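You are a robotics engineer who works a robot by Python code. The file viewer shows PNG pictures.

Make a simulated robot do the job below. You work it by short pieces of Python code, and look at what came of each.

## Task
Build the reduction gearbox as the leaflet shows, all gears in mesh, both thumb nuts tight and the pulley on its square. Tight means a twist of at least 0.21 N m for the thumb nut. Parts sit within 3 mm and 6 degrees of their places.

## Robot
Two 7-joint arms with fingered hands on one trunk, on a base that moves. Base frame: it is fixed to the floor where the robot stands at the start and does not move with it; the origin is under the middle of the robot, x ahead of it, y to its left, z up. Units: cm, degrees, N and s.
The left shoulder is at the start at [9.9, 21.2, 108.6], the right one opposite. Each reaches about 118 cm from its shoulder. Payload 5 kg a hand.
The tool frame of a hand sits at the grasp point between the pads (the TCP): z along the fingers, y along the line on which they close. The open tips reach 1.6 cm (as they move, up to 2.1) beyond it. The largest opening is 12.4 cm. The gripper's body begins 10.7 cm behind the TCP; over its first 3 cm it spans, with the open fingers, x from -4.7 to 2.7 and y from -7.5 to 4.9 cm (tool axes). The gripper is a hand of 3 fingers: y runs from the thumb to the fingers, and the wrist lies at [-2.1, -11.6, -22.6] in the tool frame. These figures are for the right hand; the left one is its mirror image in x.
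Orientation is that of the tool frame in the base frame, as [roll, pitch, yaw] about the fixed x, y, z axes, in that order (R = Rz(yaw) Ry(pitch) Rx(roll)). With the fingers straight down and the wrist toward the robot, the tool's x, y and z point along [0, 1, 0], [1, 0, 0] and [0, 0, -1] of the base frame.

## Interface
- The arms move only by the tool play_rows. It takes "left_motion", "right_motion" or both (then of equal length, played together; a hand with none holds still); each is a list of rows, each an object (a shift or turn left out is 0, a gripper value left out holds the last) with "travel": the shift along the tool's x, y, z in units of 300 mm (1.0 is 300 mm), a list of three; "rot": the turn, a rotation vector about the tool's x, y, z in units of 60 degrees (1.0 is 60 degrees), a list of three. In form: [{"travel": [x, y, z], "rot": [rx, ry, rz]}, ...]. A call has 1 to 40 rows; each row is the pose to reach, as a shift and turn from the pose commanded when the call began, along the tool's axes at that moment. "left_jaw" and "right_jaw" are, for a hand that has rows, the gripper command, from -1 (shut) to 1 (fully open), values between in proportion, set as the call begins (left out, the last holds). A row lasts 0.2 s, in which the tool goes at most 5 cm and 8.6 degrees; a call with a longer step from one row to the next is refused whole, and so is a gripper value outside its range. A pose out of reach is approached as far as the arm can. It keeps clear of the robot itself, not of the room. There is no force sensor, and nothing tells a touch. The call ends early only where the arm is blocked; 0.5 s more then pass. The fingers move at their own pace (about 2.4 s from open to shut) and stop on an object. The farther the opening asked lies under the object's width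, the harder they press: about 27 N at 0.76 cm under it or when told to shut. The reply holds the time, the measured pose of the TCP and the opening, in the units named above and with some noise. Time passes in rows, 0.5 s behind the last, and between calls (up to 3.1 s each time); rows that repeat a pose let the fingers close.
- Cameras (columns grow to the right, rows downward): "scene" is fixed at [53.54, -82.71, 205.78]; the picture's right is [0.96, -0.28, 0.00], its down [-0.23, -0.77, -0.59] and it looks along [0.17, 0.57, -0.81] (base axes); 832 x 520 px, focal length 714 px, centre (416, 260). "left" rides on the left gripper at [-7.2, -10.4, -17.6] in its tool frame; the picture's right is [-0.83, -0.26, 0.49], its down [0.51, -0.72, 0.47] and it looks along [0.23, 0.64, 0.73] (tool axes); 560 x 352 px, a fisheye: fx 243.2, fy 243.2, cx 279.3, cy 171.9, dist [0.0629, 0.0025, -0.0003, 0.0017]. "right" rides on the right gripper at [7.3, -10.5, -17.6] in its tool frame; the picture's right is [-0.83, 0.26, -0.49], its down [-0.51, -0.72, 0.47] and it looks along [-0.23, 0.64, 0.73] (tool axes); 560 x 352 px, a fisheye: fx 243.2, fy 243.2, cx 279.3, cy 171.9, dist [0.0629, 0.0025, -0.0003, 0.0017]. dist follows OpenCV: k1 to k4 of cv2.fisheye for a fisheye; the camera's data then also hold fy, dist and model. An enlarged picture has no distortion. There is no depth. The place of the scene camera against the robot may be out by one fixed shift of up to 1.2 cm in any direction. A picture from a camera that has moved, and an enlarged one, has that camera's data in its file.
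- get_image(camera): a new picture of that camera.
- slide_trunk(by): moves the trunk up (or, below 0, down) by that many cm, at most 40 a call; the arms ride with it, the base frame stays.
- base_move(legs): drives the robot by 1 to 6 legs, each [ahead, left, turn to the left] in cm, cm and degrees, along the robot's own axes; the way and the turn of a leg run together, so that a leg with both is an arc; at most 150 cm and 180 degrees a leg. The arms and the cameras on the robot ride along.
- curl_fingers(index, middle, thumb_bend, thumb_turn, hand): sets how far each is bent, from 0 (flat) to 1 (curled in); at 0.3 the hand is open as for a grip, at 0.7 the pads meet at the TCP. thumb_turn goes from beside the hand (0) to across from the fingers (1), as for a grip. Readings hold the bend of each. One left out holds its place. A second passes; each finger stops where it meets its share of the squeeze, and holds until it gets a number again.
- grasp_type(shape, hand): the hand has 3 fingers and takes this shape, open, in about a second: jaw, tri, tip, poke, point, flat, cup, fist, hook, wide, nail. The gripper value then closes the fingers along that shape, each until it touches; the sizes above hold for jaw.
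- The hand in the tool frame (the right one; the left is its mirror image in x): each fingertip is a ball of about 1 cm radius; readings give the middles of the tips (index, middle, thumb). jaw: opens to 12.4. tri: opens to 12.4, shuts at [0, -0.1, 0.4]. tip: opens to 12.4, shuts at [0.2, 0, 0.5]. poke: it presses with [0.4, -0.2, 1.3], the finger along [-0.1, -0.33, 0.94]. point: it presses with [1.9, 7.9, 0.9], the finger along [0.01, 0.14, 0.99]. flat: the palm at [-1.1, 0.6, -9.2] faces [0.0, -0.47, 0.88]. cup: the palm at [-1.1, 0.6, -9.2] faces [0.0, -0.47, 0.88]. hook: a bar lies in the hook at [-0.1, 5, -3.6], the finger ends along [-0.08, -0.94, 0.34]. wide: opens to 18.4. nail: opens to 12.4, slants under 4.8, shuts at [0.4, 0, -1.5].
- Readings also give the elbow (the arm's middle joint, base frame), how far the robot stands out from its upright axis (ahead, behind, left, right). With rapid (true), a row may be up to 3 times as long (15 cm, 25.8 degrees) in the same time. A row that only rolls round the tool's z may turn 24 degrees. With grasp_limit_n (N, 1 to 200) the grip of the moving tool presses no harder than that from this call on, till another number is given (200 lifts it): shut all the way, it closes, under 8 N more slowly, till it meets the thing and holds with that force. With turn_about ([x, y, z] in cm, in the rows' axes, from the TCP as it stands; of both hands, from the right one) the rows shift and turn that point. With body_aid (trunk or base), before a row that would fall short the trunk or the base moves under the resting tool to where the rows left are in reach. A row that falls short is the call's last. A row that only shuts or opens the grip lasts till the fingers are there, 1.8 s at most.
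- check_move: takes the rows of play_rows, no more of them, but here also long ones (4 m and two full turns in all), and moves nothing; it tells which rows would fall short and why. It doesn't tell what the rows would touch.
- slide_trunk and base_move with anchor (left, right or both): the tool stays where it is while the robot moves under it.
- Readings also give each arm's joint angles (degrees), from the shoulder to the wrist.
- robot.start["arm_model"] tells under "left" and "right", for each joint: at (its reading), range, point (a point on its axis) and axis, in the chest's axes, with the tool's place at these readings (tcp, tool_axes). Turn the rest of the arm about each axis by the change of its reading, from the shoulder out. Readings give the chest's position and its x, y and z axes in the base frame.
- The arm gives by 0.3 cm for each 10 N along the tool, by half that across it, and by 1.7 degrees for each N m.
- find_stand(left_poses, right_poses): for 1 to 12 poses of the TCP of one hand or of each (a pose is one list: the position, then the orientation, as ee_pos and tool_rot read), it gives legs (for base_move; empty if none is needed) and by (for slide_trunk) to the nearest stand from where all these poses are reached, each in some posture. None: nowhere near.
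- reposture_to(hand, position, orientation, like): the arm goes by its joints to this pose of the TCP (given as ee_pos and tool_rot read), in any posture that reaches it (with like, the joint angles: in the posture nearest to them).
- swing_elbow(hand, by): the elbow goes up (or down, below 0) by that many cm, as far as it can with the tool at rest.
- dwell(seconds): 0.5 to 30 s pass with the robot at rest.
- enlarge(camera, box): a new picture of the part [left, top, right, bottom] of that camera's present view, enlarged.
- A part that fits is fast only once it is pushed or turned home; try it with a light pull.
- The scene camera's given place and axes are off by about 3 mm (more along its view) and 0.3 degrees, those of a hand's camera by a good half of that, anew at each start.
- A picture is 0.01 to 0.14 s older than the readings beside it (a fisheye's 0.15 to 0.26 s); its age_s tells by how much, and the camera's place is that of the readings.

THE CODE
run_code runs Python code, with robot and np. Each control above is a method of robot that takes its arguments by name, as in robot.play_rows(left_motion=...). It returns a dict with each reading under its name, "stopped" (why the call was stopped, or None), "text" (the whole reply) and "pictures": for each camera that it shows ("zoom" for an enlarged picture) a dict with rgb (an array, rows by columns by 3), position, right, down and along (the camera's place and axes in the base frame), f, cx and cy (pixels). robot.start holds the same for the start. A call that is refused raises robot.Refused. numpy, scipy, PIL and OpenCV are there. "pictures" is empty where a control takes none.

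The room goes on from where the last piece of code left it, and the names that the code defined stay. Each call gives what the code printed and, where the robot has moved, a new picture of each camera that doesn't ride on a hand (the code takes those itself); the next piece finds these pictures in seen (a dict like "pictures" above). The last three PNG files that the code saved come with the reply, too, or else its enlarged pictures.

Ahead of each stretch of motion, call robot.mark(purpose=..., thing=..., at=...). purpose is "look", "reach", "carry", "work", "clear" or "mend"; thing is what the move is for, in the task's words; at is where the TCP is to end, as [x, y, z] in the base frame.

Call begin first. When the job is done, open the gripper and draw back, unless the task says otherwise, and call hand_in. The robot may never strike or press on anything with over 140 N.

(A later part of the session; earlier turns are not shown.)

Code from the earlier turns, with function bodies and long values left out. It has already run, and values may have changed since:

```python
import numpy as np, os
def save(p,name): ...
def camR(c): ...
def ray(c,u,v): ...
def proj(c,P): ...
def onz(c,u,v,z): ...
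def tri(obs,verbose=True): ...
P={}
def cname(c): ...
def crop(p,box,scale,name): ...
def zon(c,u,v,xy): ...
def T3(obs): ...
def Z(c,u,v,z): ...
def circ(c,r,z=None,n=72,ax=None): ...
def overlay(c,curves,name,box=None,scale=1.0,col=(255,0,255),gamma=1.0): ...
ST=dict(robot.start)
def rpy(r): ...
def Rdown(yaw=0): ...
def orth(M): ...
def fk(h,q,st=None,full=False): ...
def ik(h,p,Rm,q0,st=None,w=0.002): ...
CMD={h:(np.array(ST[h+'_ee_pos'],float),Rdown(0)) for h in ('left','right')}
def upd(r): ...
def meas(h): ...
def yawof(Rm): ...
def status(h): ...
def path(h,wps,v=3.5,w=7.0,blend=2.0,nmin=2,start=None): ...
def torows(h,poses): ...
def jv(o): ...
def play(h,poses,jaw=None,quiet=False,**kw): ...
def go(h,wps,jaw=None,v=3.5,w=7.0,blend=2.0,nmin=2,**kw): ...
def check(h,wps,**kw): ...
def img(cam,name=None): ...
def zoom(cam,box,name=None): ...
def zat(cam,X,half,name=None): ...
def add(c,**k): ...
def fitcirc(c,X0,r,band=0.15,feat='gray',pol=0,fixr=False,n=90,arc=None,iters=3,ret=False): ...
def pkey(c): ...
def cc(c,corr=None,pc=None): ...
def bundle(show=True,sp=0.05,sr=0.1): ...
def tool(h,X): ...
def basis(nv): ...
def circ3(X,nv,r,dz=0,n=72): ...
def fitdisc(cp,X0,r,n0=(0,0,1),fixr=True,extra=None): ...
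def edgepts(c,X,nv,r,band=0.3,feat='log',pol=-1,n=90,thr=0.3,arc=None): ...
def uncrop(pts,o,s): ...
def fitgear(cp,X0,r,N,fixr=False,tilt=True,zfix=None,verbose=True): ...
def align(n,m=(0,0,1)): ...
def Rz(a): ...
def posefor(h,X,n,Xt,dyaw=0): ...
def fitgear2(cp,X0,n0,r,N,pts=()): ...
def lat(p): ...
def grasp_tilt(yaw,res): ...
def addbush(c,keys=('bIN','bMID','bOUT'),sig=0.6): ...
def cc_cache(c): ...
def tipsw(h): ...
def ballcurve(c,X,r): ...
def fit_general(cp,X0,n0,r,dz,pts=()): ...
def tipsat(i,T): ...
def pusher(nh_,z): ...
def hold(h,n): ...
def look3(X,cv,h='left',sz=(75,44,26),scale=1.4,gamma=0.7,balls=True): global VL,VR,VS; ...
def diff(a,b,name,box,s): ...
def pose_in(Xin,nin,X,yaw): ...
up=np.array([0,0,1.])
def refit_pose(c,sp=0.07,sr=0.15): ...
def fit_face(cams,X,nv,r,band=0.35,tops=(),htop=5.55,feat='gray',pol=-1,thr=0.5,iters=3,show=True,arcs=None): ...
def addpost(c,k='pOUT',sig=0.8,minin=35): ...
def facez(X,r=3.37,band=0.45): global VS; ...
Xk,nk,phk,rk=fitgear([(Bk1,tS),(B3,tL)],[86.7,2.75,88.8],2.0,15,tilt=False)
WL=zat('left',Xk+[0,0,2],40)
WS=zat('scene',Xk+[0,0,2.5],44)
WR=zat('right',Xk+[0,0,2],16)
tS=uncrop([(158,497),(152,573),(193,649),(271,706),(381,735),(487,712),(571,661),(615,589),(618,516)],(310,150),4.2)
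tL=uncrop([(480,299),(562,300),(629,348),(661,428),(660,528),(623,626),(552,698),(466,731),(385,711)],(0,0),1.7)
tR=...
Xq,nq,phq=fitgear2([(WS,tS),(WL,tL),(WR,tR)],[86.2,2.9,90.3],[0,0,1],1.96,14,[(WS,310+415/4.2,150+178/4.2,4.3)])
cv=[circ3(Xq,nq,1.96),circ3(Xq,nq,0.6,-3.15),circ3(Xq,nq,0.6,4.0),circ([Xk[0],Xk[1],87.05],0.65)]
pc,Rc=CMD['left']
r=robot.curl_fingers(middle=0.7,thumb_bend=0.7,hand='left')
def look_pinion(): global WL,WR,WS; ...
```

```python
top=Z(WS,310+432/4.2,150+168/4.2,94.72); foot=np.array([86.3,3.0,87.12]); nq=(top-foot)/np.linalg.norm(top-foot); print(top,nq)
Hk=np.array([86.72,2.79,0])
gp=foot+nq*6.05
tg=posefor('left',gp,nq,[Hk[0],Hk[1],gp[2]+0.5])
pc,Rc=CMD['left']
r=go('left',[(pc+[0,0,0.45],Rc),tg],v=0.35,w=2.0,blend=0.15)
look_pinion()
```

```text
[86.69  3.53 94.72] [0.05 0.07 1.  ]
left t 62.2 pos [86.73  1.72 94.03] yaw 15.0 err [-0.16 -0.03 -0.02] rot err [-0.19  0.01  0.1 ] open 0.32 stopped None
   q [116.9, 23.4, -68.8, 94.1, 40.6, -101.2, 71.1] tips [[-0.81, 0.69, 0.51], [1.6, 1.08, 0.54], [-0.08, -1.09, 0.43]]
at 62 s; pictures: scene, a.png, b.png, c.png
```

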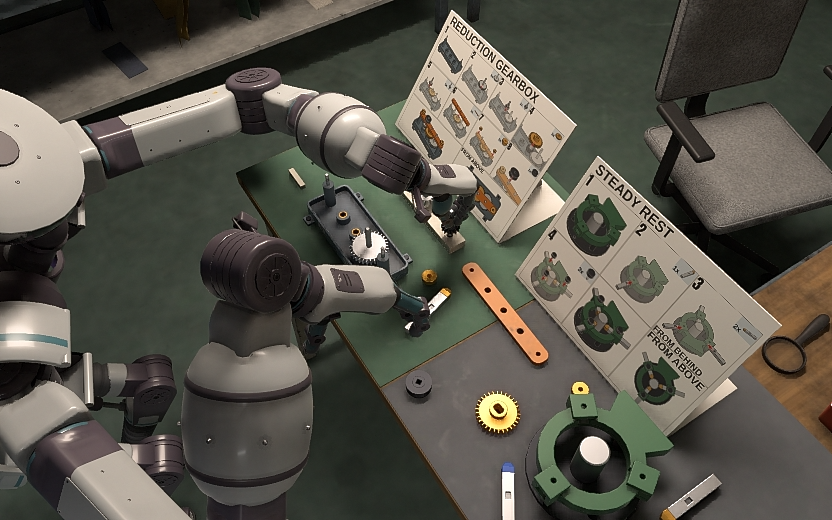

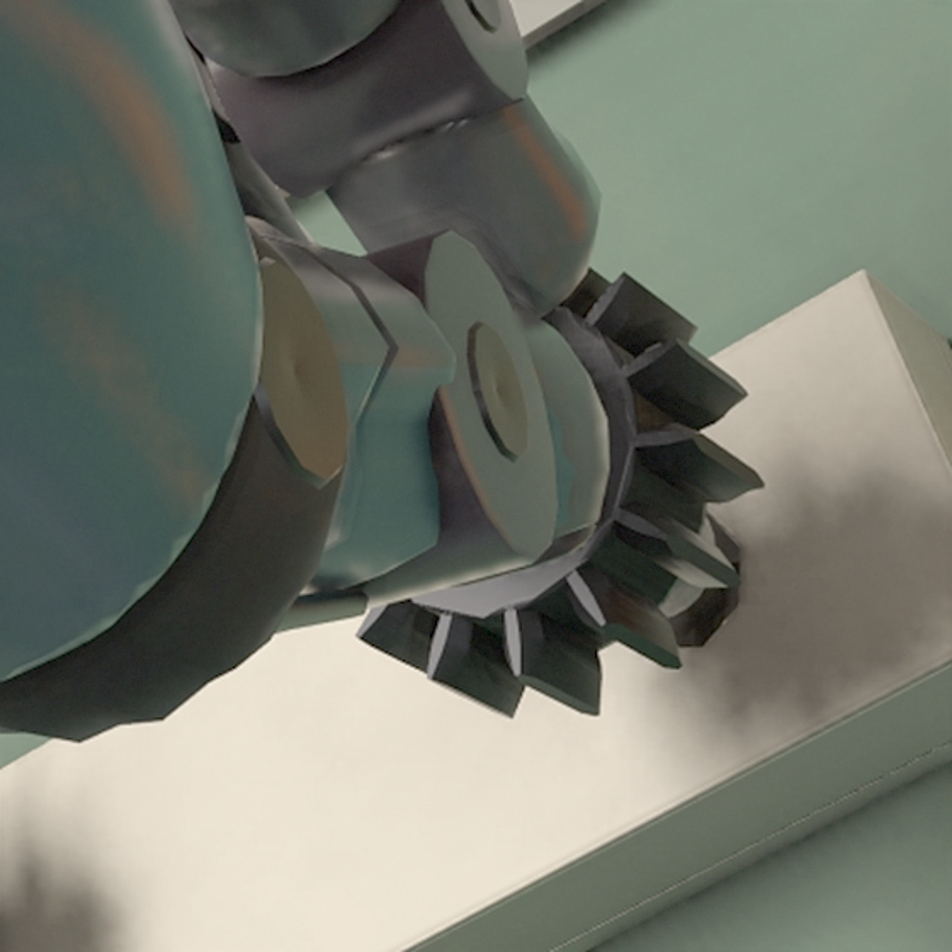

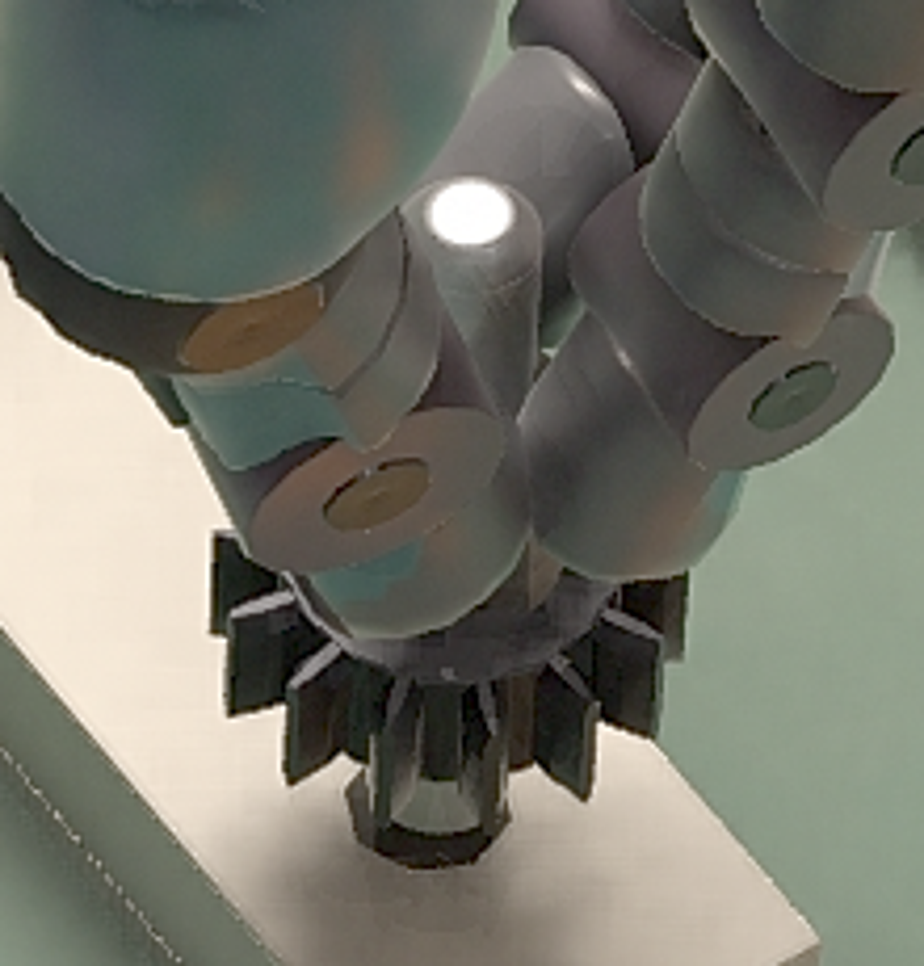

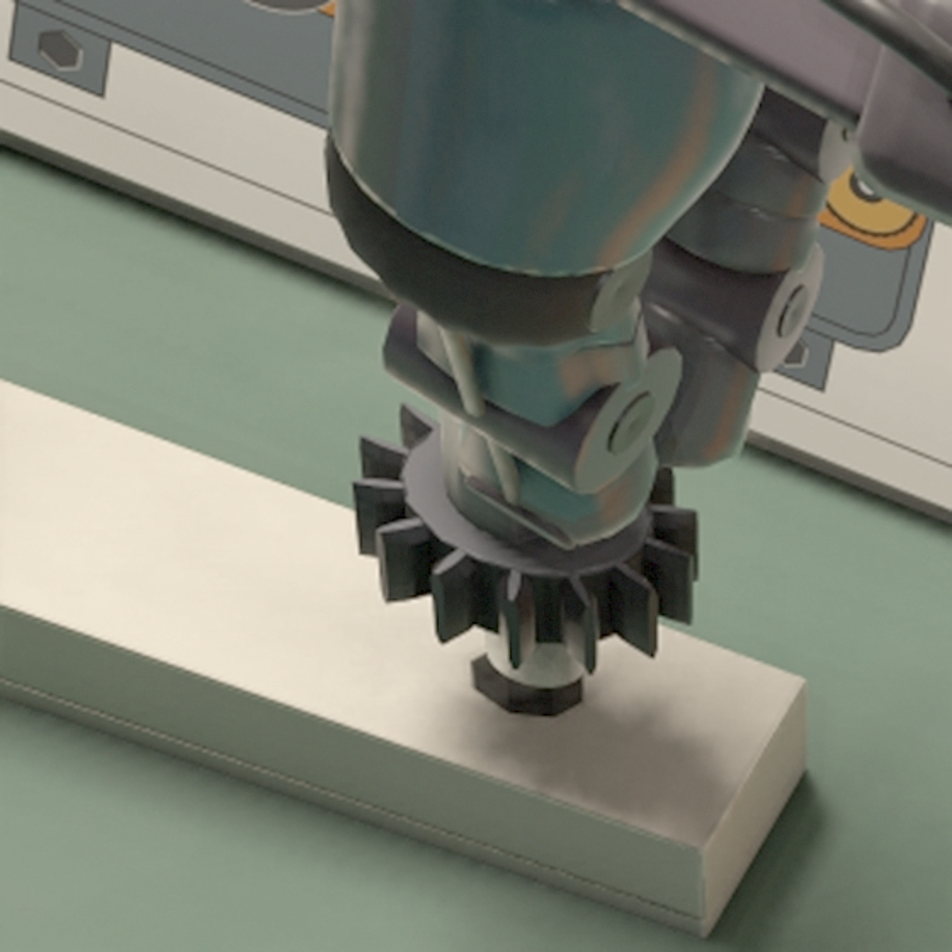

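```python
print('foot',Z(WS,310+437/4.2,150+783/4.2,87.7),Z(WR,535/1.7,655/1.7,87.7))
pc,Rc=CMD['left']
r=go('left',[(pc+[-0.03,0,-1.5],Rc)],v=0.5)
look_pinion()
```

```text
foot [86.73  2.64 87.7 ] [86.9   2.75 87.7 ]
left t 63.8 pos [86.81  1.84 92.62] yaw 15.0 err [-0.05  0.09  0.07] rot err [-0.19  0.01  0.1 ] open 0.32 stopped None
   q [115.7, 23.6, -69.1, 94.4, 39.7, -100.4, 71.4] tips [[-0.81, 0.69, 0.51], [1.6, 1.08, 0.54], [-0.08, -1.09, 0.43]]
at 64 s; pictures: scene, a.png, b.png, c.png
```

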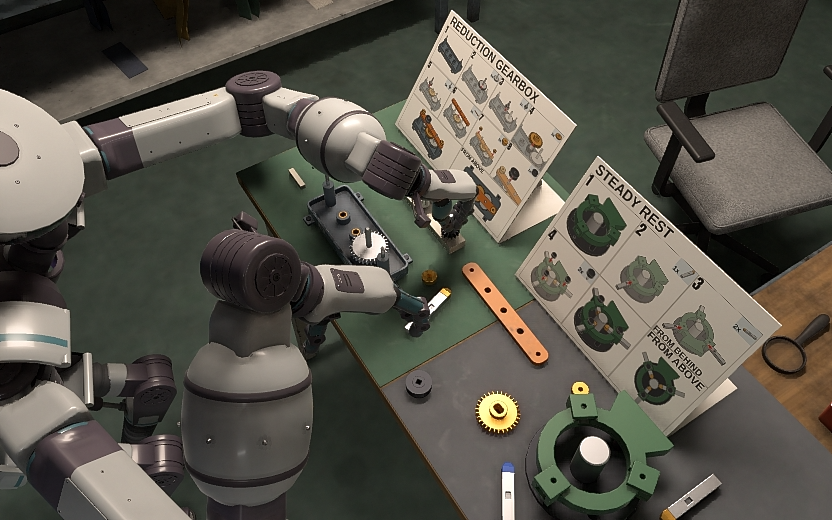

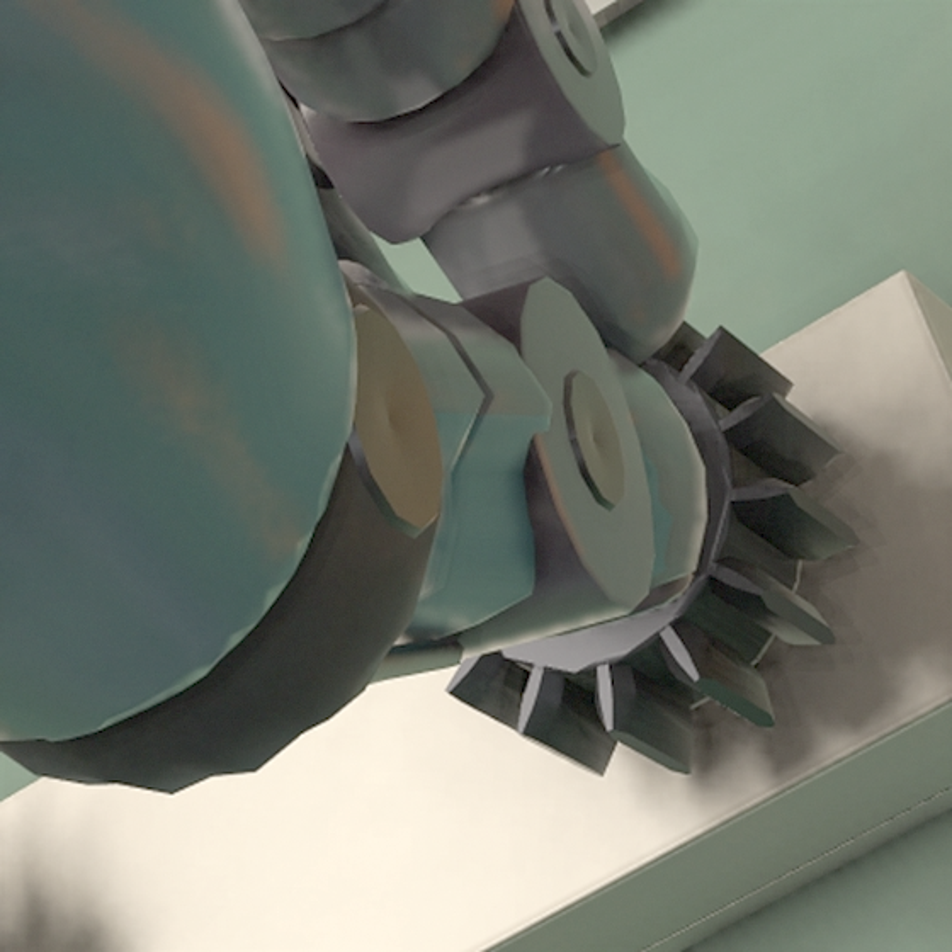

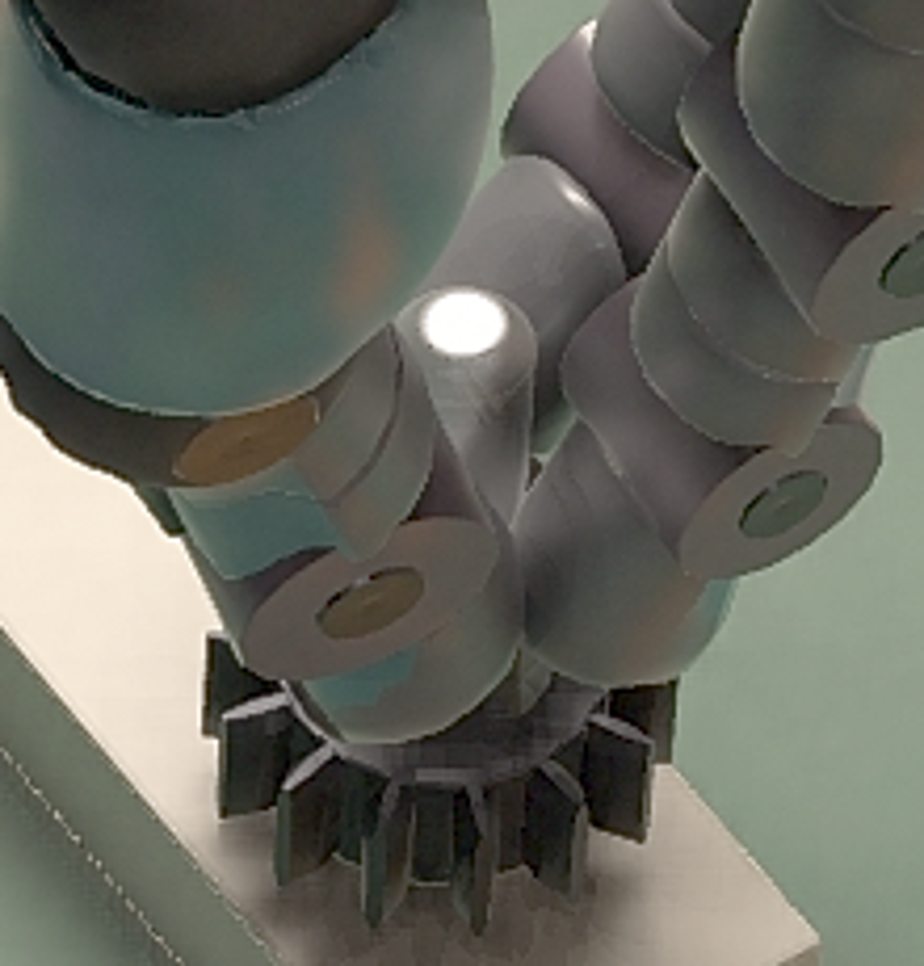

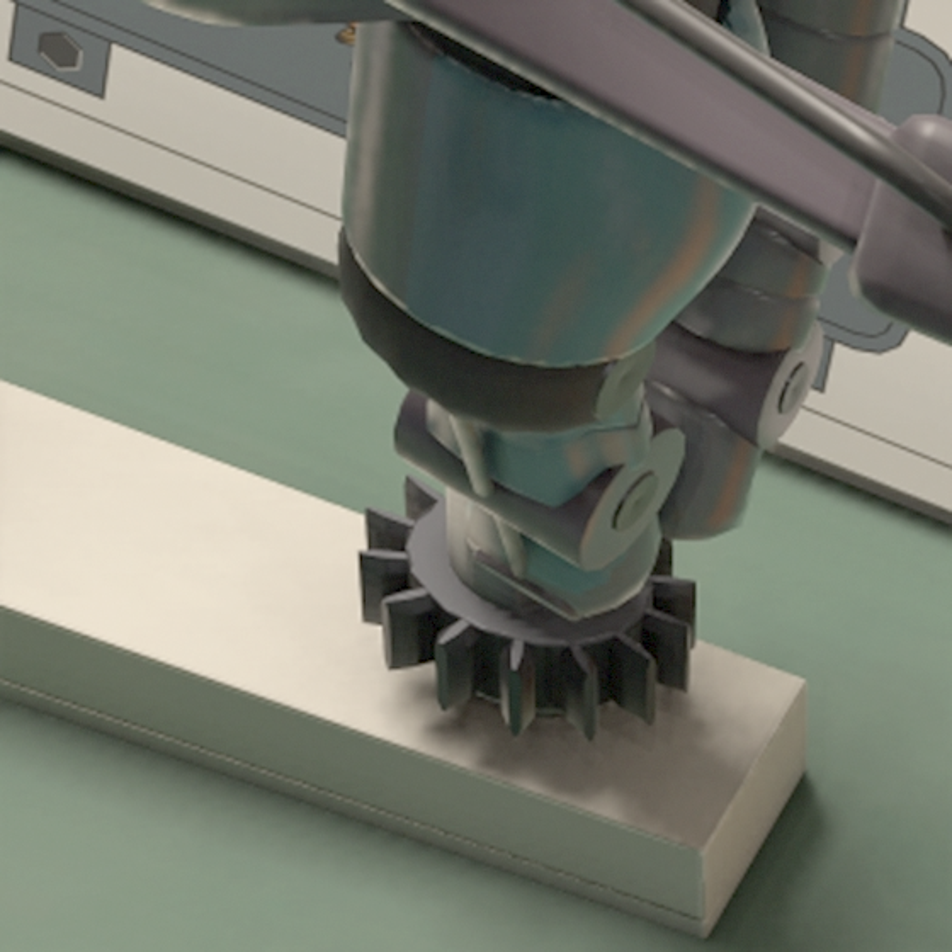

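```python
Xk=np.array([86.71,2.76,89.07])
pc,Rc=CMD['left']
Rg=Rdown(15); off=np.array([0.3,0.0,0])
pa=np.array([Xk[0],Xk[1],91.3])-Rg@off
robot.mark(purpose='mend',thing='middle shaft, new grip on the pinion teeth',at=[pa[0],pa[1],88.85])
r=play('left',[(pc+[0,0,-0.1],Rc),(pc+[0,0,-0.2],Rc),(pc+[0,0,-0.3],Rc)]+path('left',[(pa,Rg)],v=0.8,w=2.5,start=(pc+[0,0,-0.3],Rc)),jaw=jv(5.4))
look_pinion()
```

```text
left t 65.8 pos [86.83  2.68 91.33] yaw 15.1 err [0.04 0.21 0.03] rot err [ 0.22 -0.04  0.1 ] open 5.31 stopped None
   q [113.9, 24.8, -66.8, 93.7, 42.6, -98.9, 71.0] tips [[-0.8, 3.73, 0.46], [1.58, 3.72, 0.48], [0.04, -3.76, 0.35]]
at 66 s; pictures: scene, a.png, b.png, c.png
```

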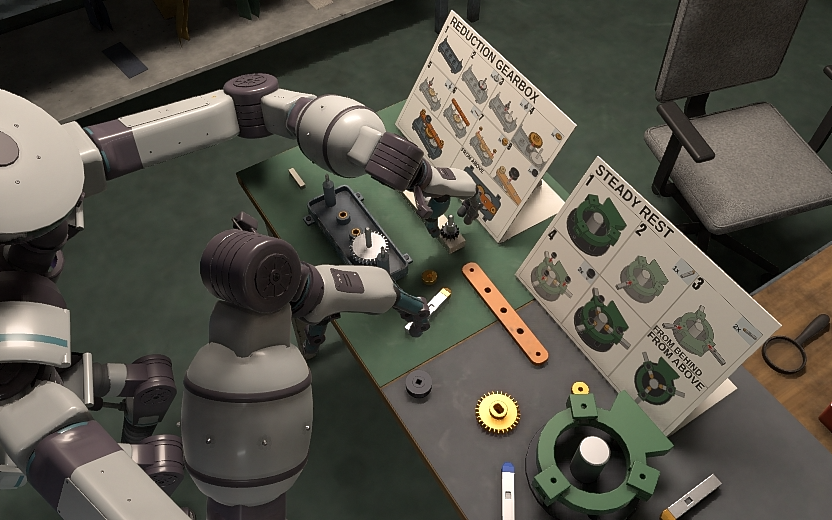

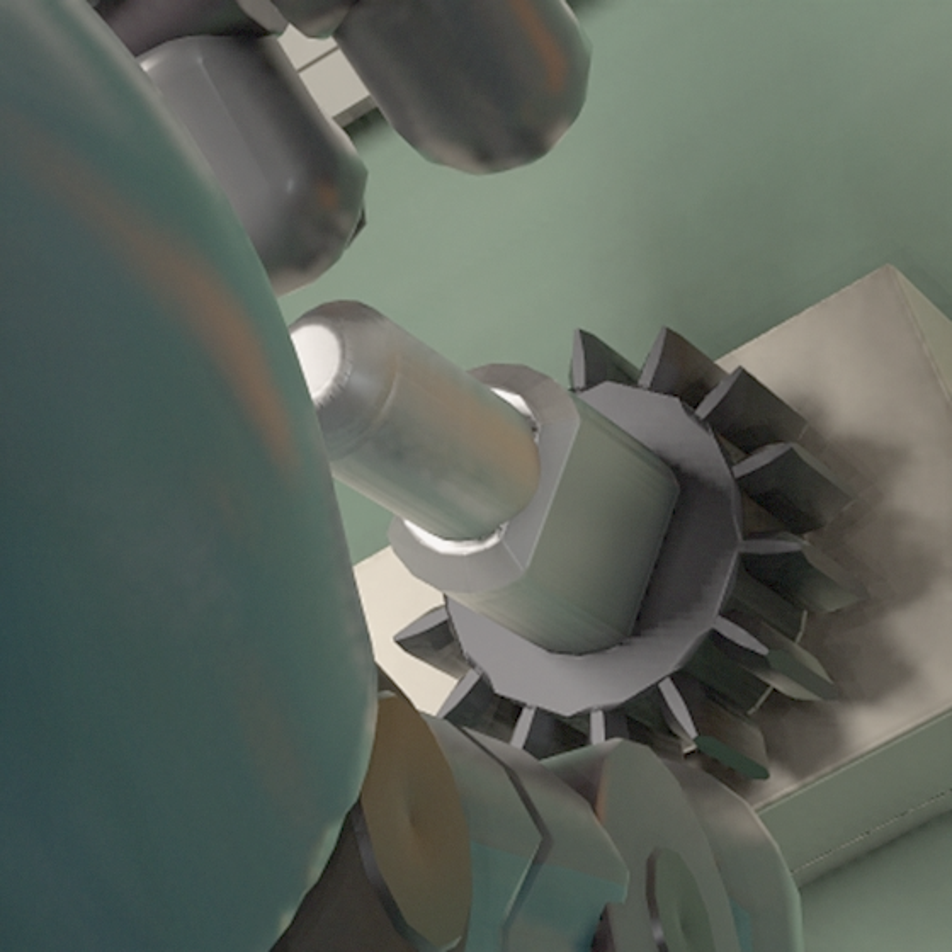

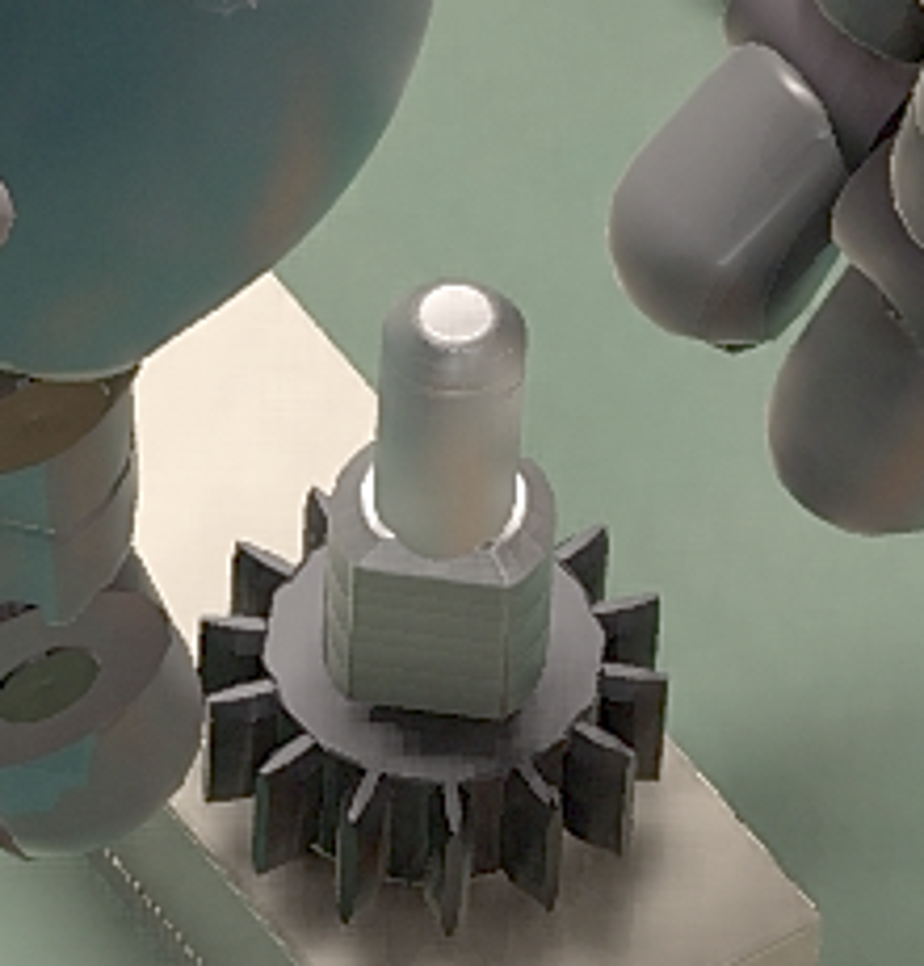

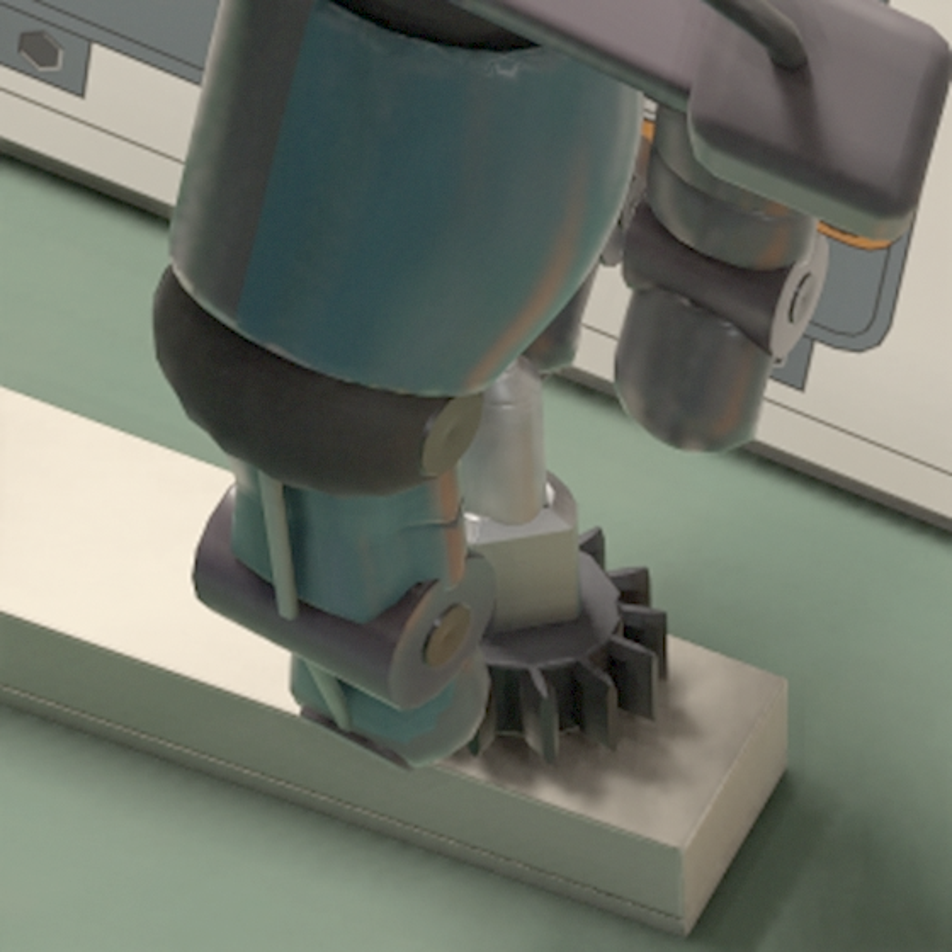

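```python
tS=uncrop([(312,487),(237,543),(202,621),(207,699),(262,771),(351,820),(455,833),(554,808),(631,754),(667,677),(659,597),(605,526)],(310,150),4.2)
tL=uncrop([(579,329),(666,327),(740,367),(790,443),(801,545),(768,652),(694,738),(439,717),(395,639)],(0,0),1.7)
X1,_,ph1,_=fitgear([(WS,tS)],Xk,1.963,14,fixr=True,tilt=False,zfix=89.07)
X2,_,ph2,_=fitgear([(WL,tL)],Xk,1.963,14,fixr=True,tilt=False,zfix=89.07)
print('in tool (left cam)',tool('left',X2))
a=[Z(WS,*p,89.07) for p in uncrop([(348,700),(502,718)],(310,150),4.2)]; d=a[1]-a[0]; print('flat dir',np.degrees(np.arctan2(d[1],d[0]))%180)
a=[Z(WL,*p,89.07) for p in uncrop([(630,640),(680,485)],(0,0),1.7)]; d=a[1]-a[0]; print('flat dir',np.degrees(np.arctan2(d[1],d[0]))%180)
pitch=360/14; ph=(ph1+ph2)/2
gaps=[ph+pitch/2+k*pitch for k in range(-2,2)]; print('gaps at',np.round(gaps,1))
```

```text
N 14 centre [86.68  2.76 89.07] tilt [0. 0.] phase 25.4 r 1.963 rms px 0.32
N 14 centre [86.65  2.77 89.07] tilt [0. 0.] phase 25.7 r 1.963 rms px 1.04
in tool (left cam) [ 0.12 -0.15  2.26]
flat dir 154.88879463381906
flat dir 155.48702068395468
gaps at [-13.   12.7  38.4  64.1]
at 66 s; pictures: none, as the robot has not moved
```

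```python
Xk=np.array([86.68,2.76,89.07])
pc,Rc=CMD['left']; Rg=Rdown(12.7)
pg=np.array([pc[0]-0.08,pc[1]-0.15,88.42+0.42])
r=go('left',[(pg,Rg)],v=1.0)
look3(Xk+[0,0,0],[circ3(Xk,up,1.96),circ3(Xk,up,1.96,-1.3)],sz=(50,44,22))
print(tipsw('left'),tool('left',Xk))
```

```text
left t 67.1 pos [86.63  2.3  88.7 ] yaw 12.9 err [-0.08 -0.02 -0.14] rot err [-0.14  0.17  0.2 ] open 5.32 stopped None
   q [112.2, 25.6, -67.7, 94.4, 42.2, -96.0, 70.2] tips [[-0.8, 3.73, 0.46], [1.58, 3.72, 0.48], [0.04, -3.76, 0.35]]
[array([90.44,  2.35, 88.23]), array([89.9 ,  4.67, 88.2 ]), array([82.95,  1.5 , 88.36])] [ 0.44  0.15 -0.37]
at 67 s; pictures: scene, a.png, b.png, c.png
```

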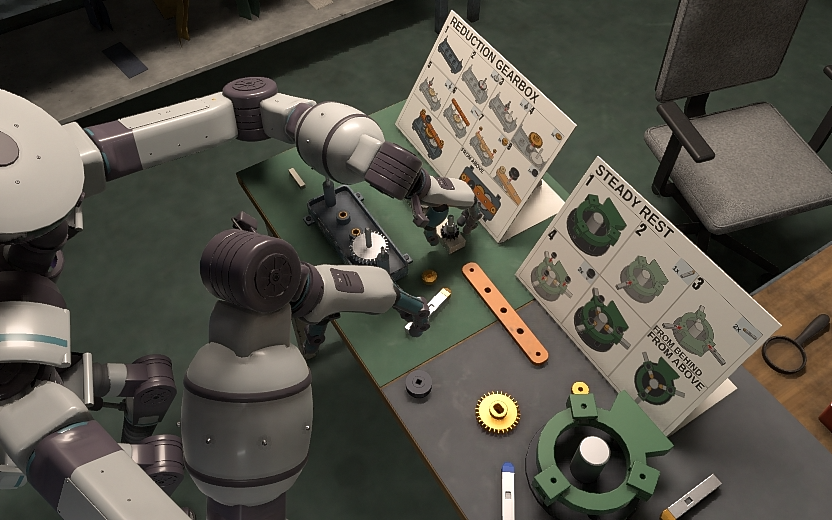

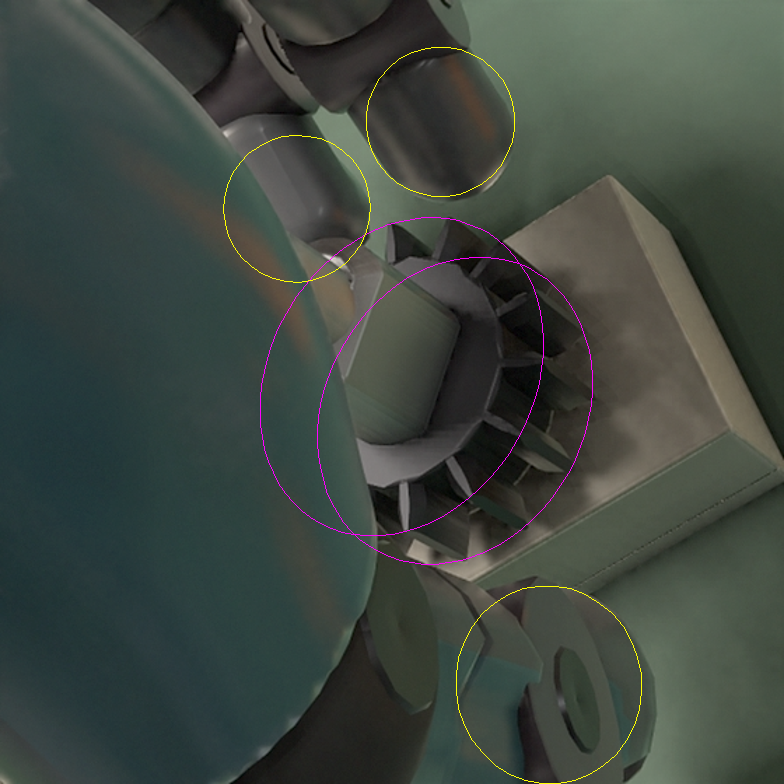

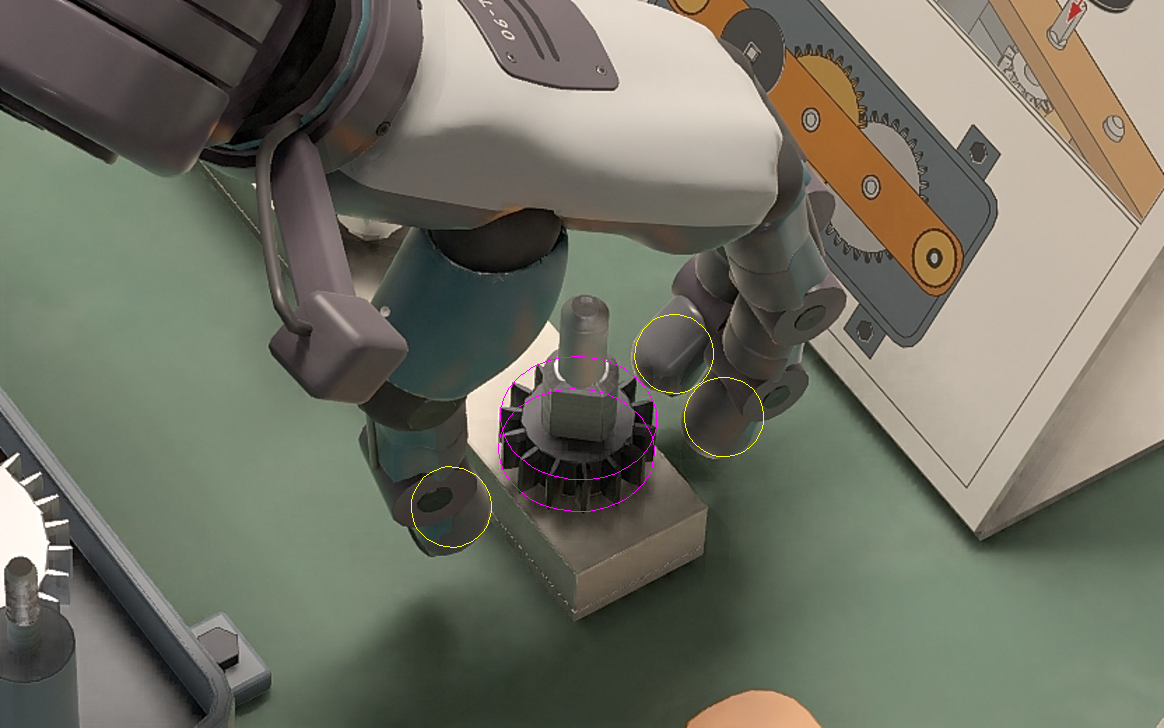

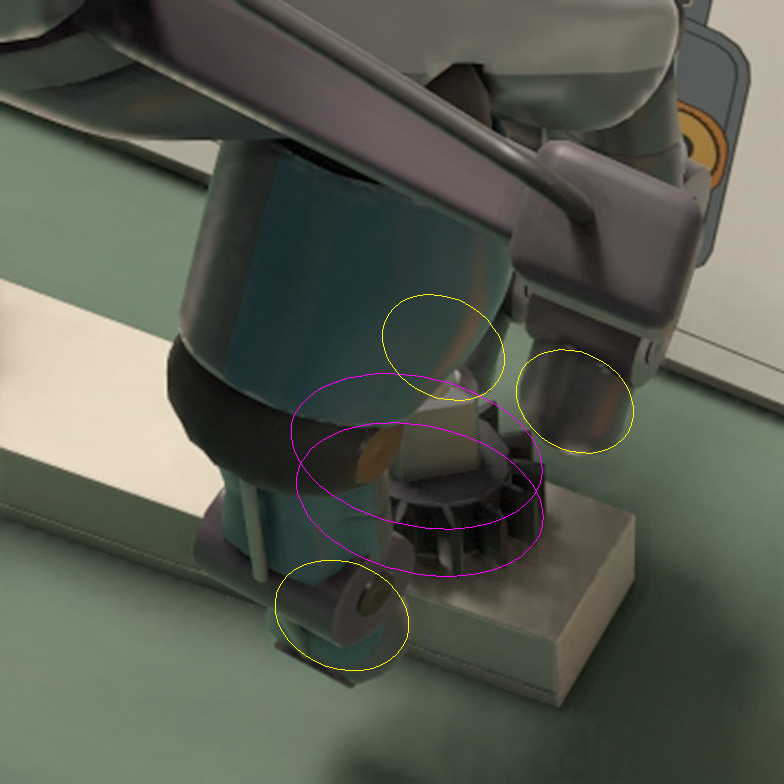

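```python
pc,Rc=CMD['left']; p2=pc+np.array([0.08,0.1,0.14])
r=play('left',[(p2,Rc)]*5,jaw=jv(2.4),grasp_limit_n=20)
pc,Rc=CMD['left']
if 2.65<ST['left_opening']<3.4:
    robot.mark(purpose='carry',thing='middle shaft with the dark pinion to the middle bush',at=[68.1,8.0,90.2])
    r=play('left',path('left',[(pc+[0,0,1.0],Rc)],v=0.6))
Xp=Xk+[0,0,CMD['left'][0][2]-pc[2]]
look3(Xp,[circ3(Xp,up,1.96),circ3(Xp,up,0.35,4.3)],sz=(50,44,22),balls=False)
```

```text
left t 68.6 pos [86.7   2.48 88.71] yaw 12.9 err [-0.09  0.06 -0.27] rot err [-0.24  0.15  0.2 ] open 3.37 stopped None
   q [112.2, 25.5, -67.6, 94.2, 42.3, -95.9, 70.0] tips [[-0.91, 2.48, 0.36], [1.64, 2.64, 0.48], [-0.06, -2.57, 0.28]]
left t 70.0 pos [86.73  2.45 89.89] yaw 12.9 err [-0.06  0.03 -0.09] rot err [-0.24  0.15  0.2 ] open 3.1 stopped None
   q [112.8, 25.4, -67.1, 94.0, 42.7, -96.5, 69.6] tips [[-0.87, 2.41, 0.47], [1.58, 2.61, 0.47], [-0.06, -2.57, 0.28]]
at 70 s; pictures: scene, a.png, b.png, c.png
```

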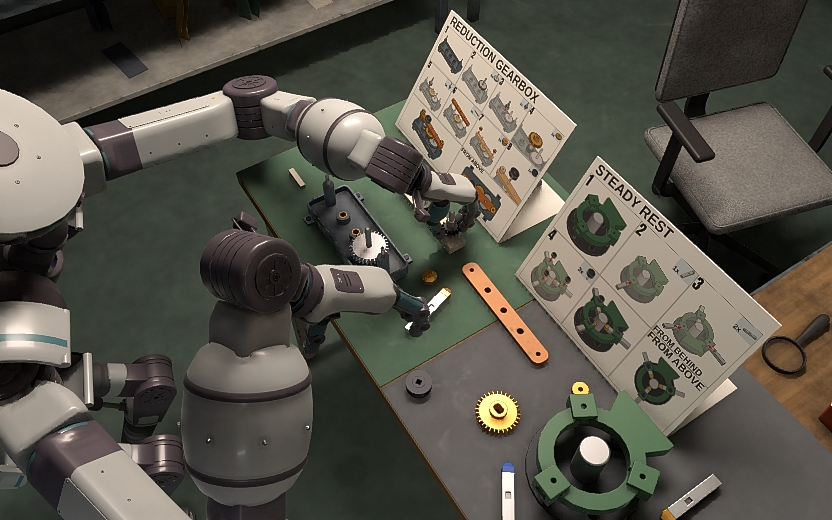

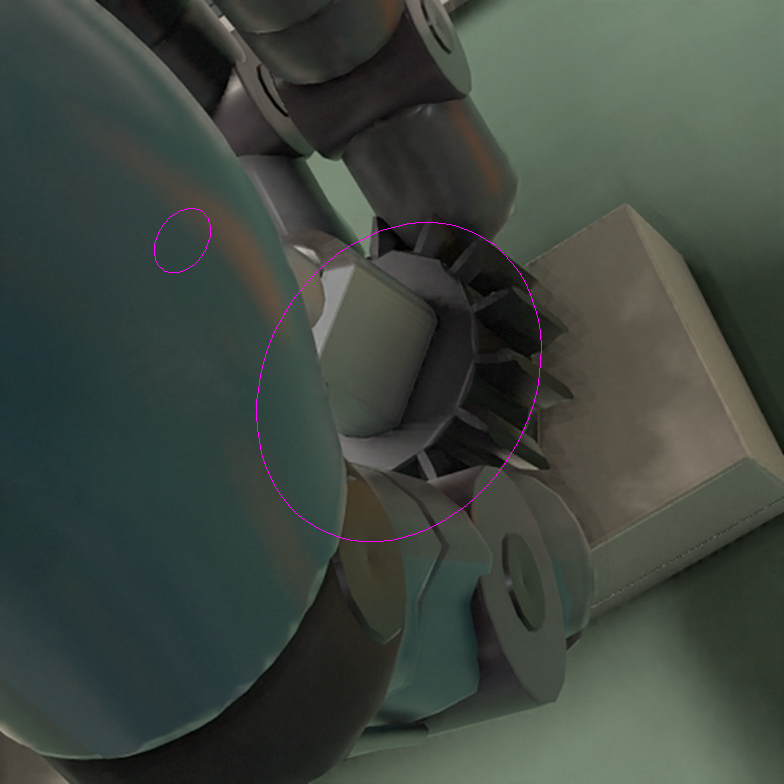

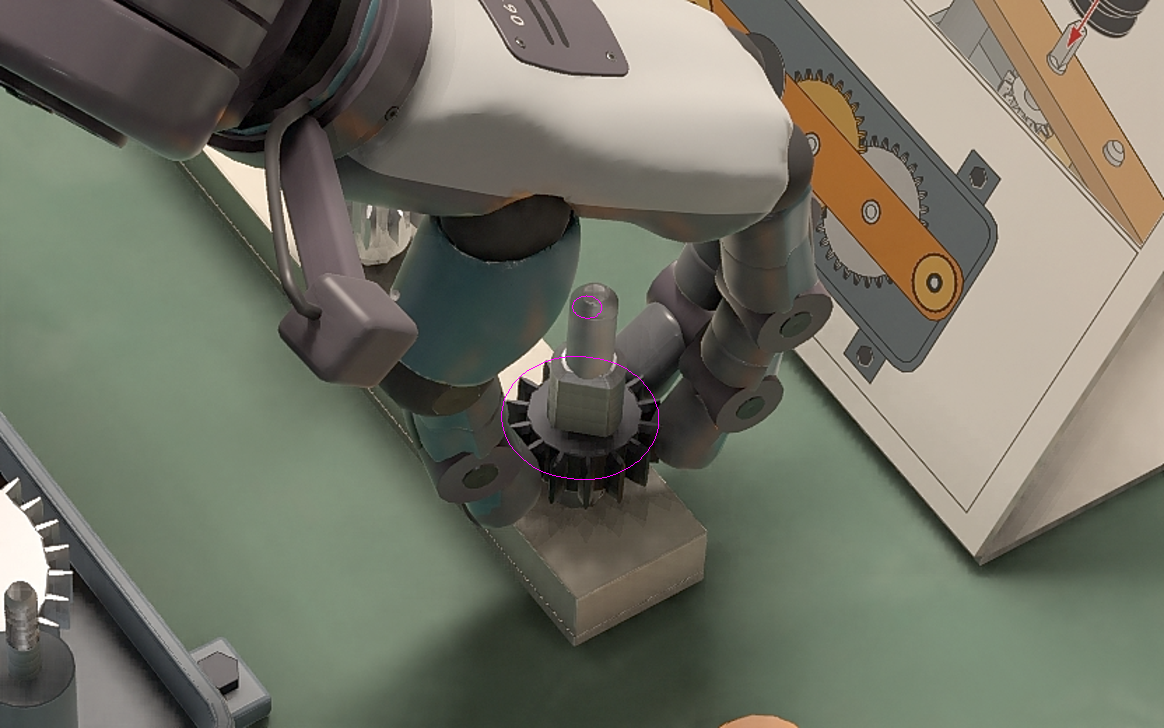

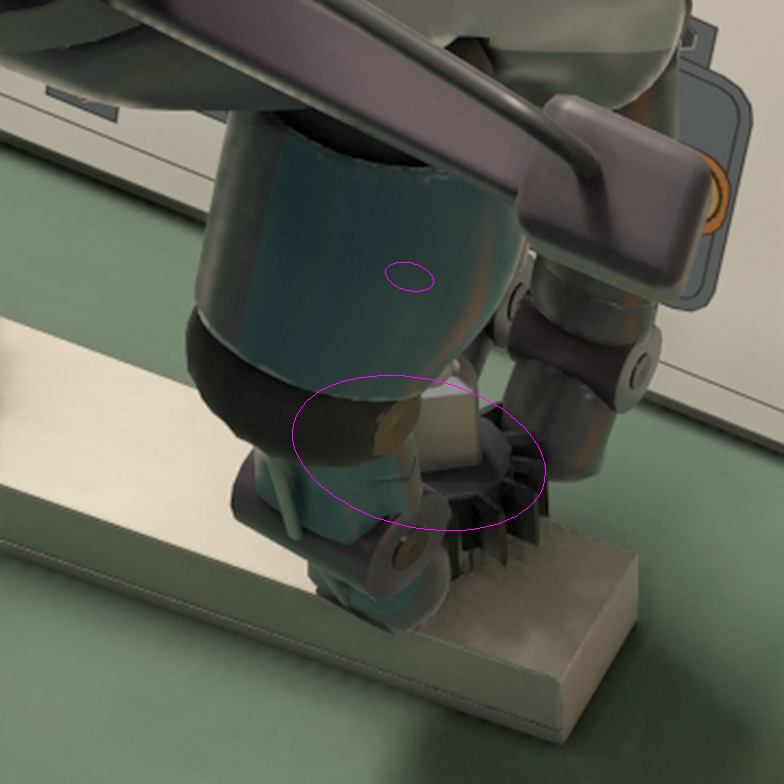

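```python
WL=zat('left',Xp,36); WS=zat('scene',Xk+[0,0,2.5],44); WR=zat('right',Xk+[0,0,2],16)
overlay(WL,[],'a.png',scale=1.7,gamma=0.5)
overlay(WS,[],'b.png',(310,150,530,380),4.2,gamma=0.5)
```

```text
at 70 s; pictures: a.png, b.png
```

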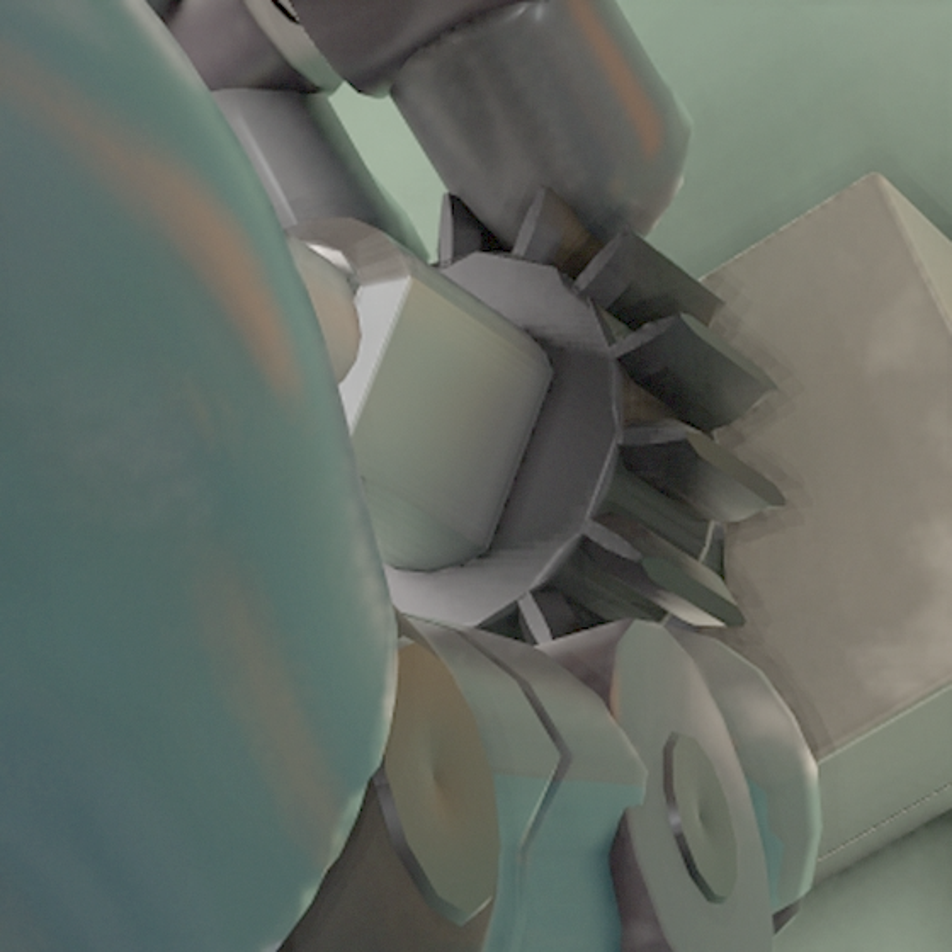

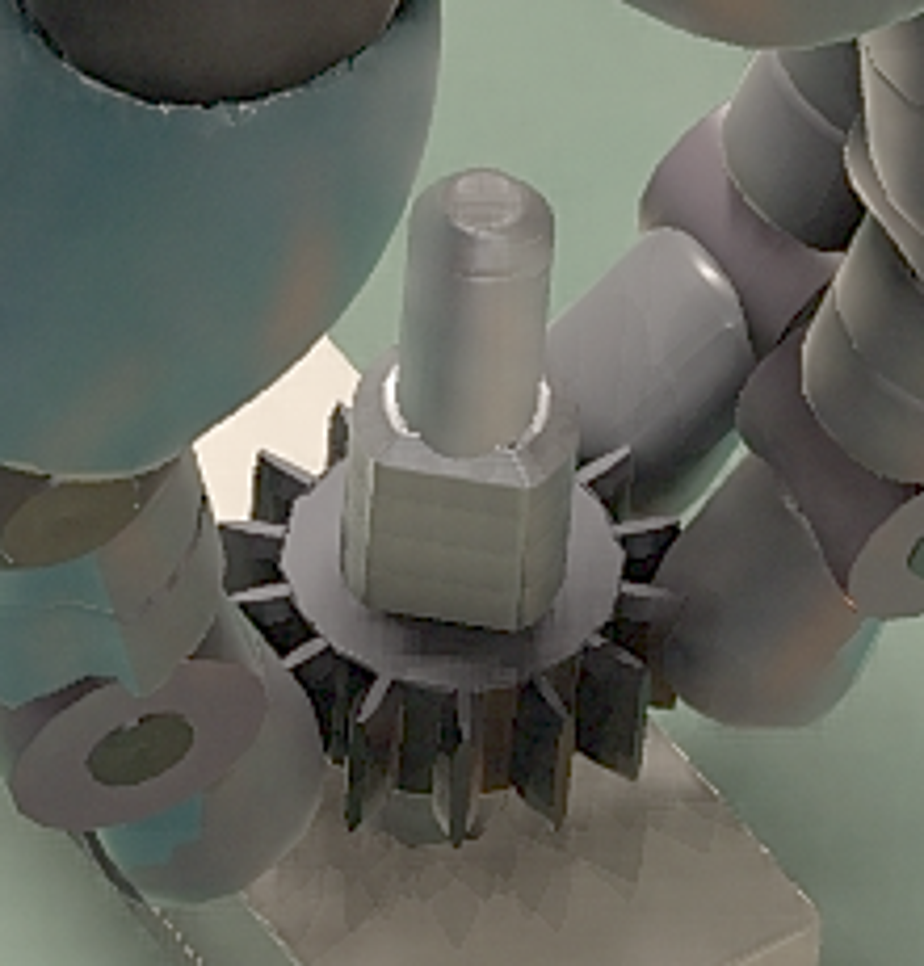

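```python
tS=uncrop([(338,403),(259,451),(219,525),(229,599),(284,668),(359,722),(463,733),(565,716),(643,665),(678,595),(680,521),(630,449)],(310,150),4.2)
tL=uncrop([(448,194),(543,188),(625,229),(678,316),(688,434),(640,558),(549,645)],(0,0),1.7)
Xq,nq,phq=fitgear2([(WS,tS),(WL,tL)],Xp,[0,0,1],1.963,14,[(WS,310+484/4.2,150+200/4.2,4.3)])
print('tool',tool('left',Xq),meas('left')[1].T@nq)
for t in tipsw('left'): d=t-Xq; print('depth %.2f radial %.2f'%(-np.dot(d,nq),np.linalg.norm(d-np.dot(d,nq)*nq)))
```

```text
centre [86.93  3.   90.  ] n [0.028, 0.058, 0.998] tilt 3.7 az 64.2 phase 23.9 rms 2.49
tool [ 0.49  0.32 -0.11] [ 0.05  0.04 -1.  ]
depth 0.56 radial 2.50
depth 0.44 radial 2.56
depth 0.52 radial 2.92
at 70 s; pictures: none, as the robot has not moved
```

```python
pc,Rc=CMD['left']
Xq0=np.array([86.85,2.93,90.05]); nq0=np.array([0.025,0.045,1.0]); nq0/=np.linalg.norm(nq0)
tg=posefor('left',Xq0,nq0,[P['bMID'][0],P['bMID'][1],92.5],dyaw=18.0)
print(yawof(tg[1]))
wps=[(pc+[0,0,2.8],Rc),(np.array([76,8.8,92.9]),tg[1]),tg]
check('left',wps)
r=go('left',wps,v=2.4,blend=1.2)
Xp=np.array([P['bMID'][0],P['bMID'][1],92.5])
look3(Xp,[circ3(Xp,up,1.96),circ3(Xp,up,0.35,4.3)],sz=(60,44,22),balls=False)
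```

```text
30.66233757062375
every row is in reach
left fingertips at the last pose, as now bent (base frame): [[70.5, 8.4, 91.9], [69.4, 10.6, 92.0], [65.9, 6.7, 92.0]]
left t 73.1 pos [68.03  7.84 92.29] yaw 30.7 err [-0.05  0.03 -0.12] rot err [0.11 0.02 0.06] open 3.04 stopped None
   q [134.9, 36.2, -91.3, 122.4, 62.8, -107.6, 110.7] tips [[-0.87, 2.41, 0.47], [1.5, 2.58, 0.51], [-0.06, -2.57, 0.28]]
at 73 s; pictures: scene, a.png, b.png, c.png
```

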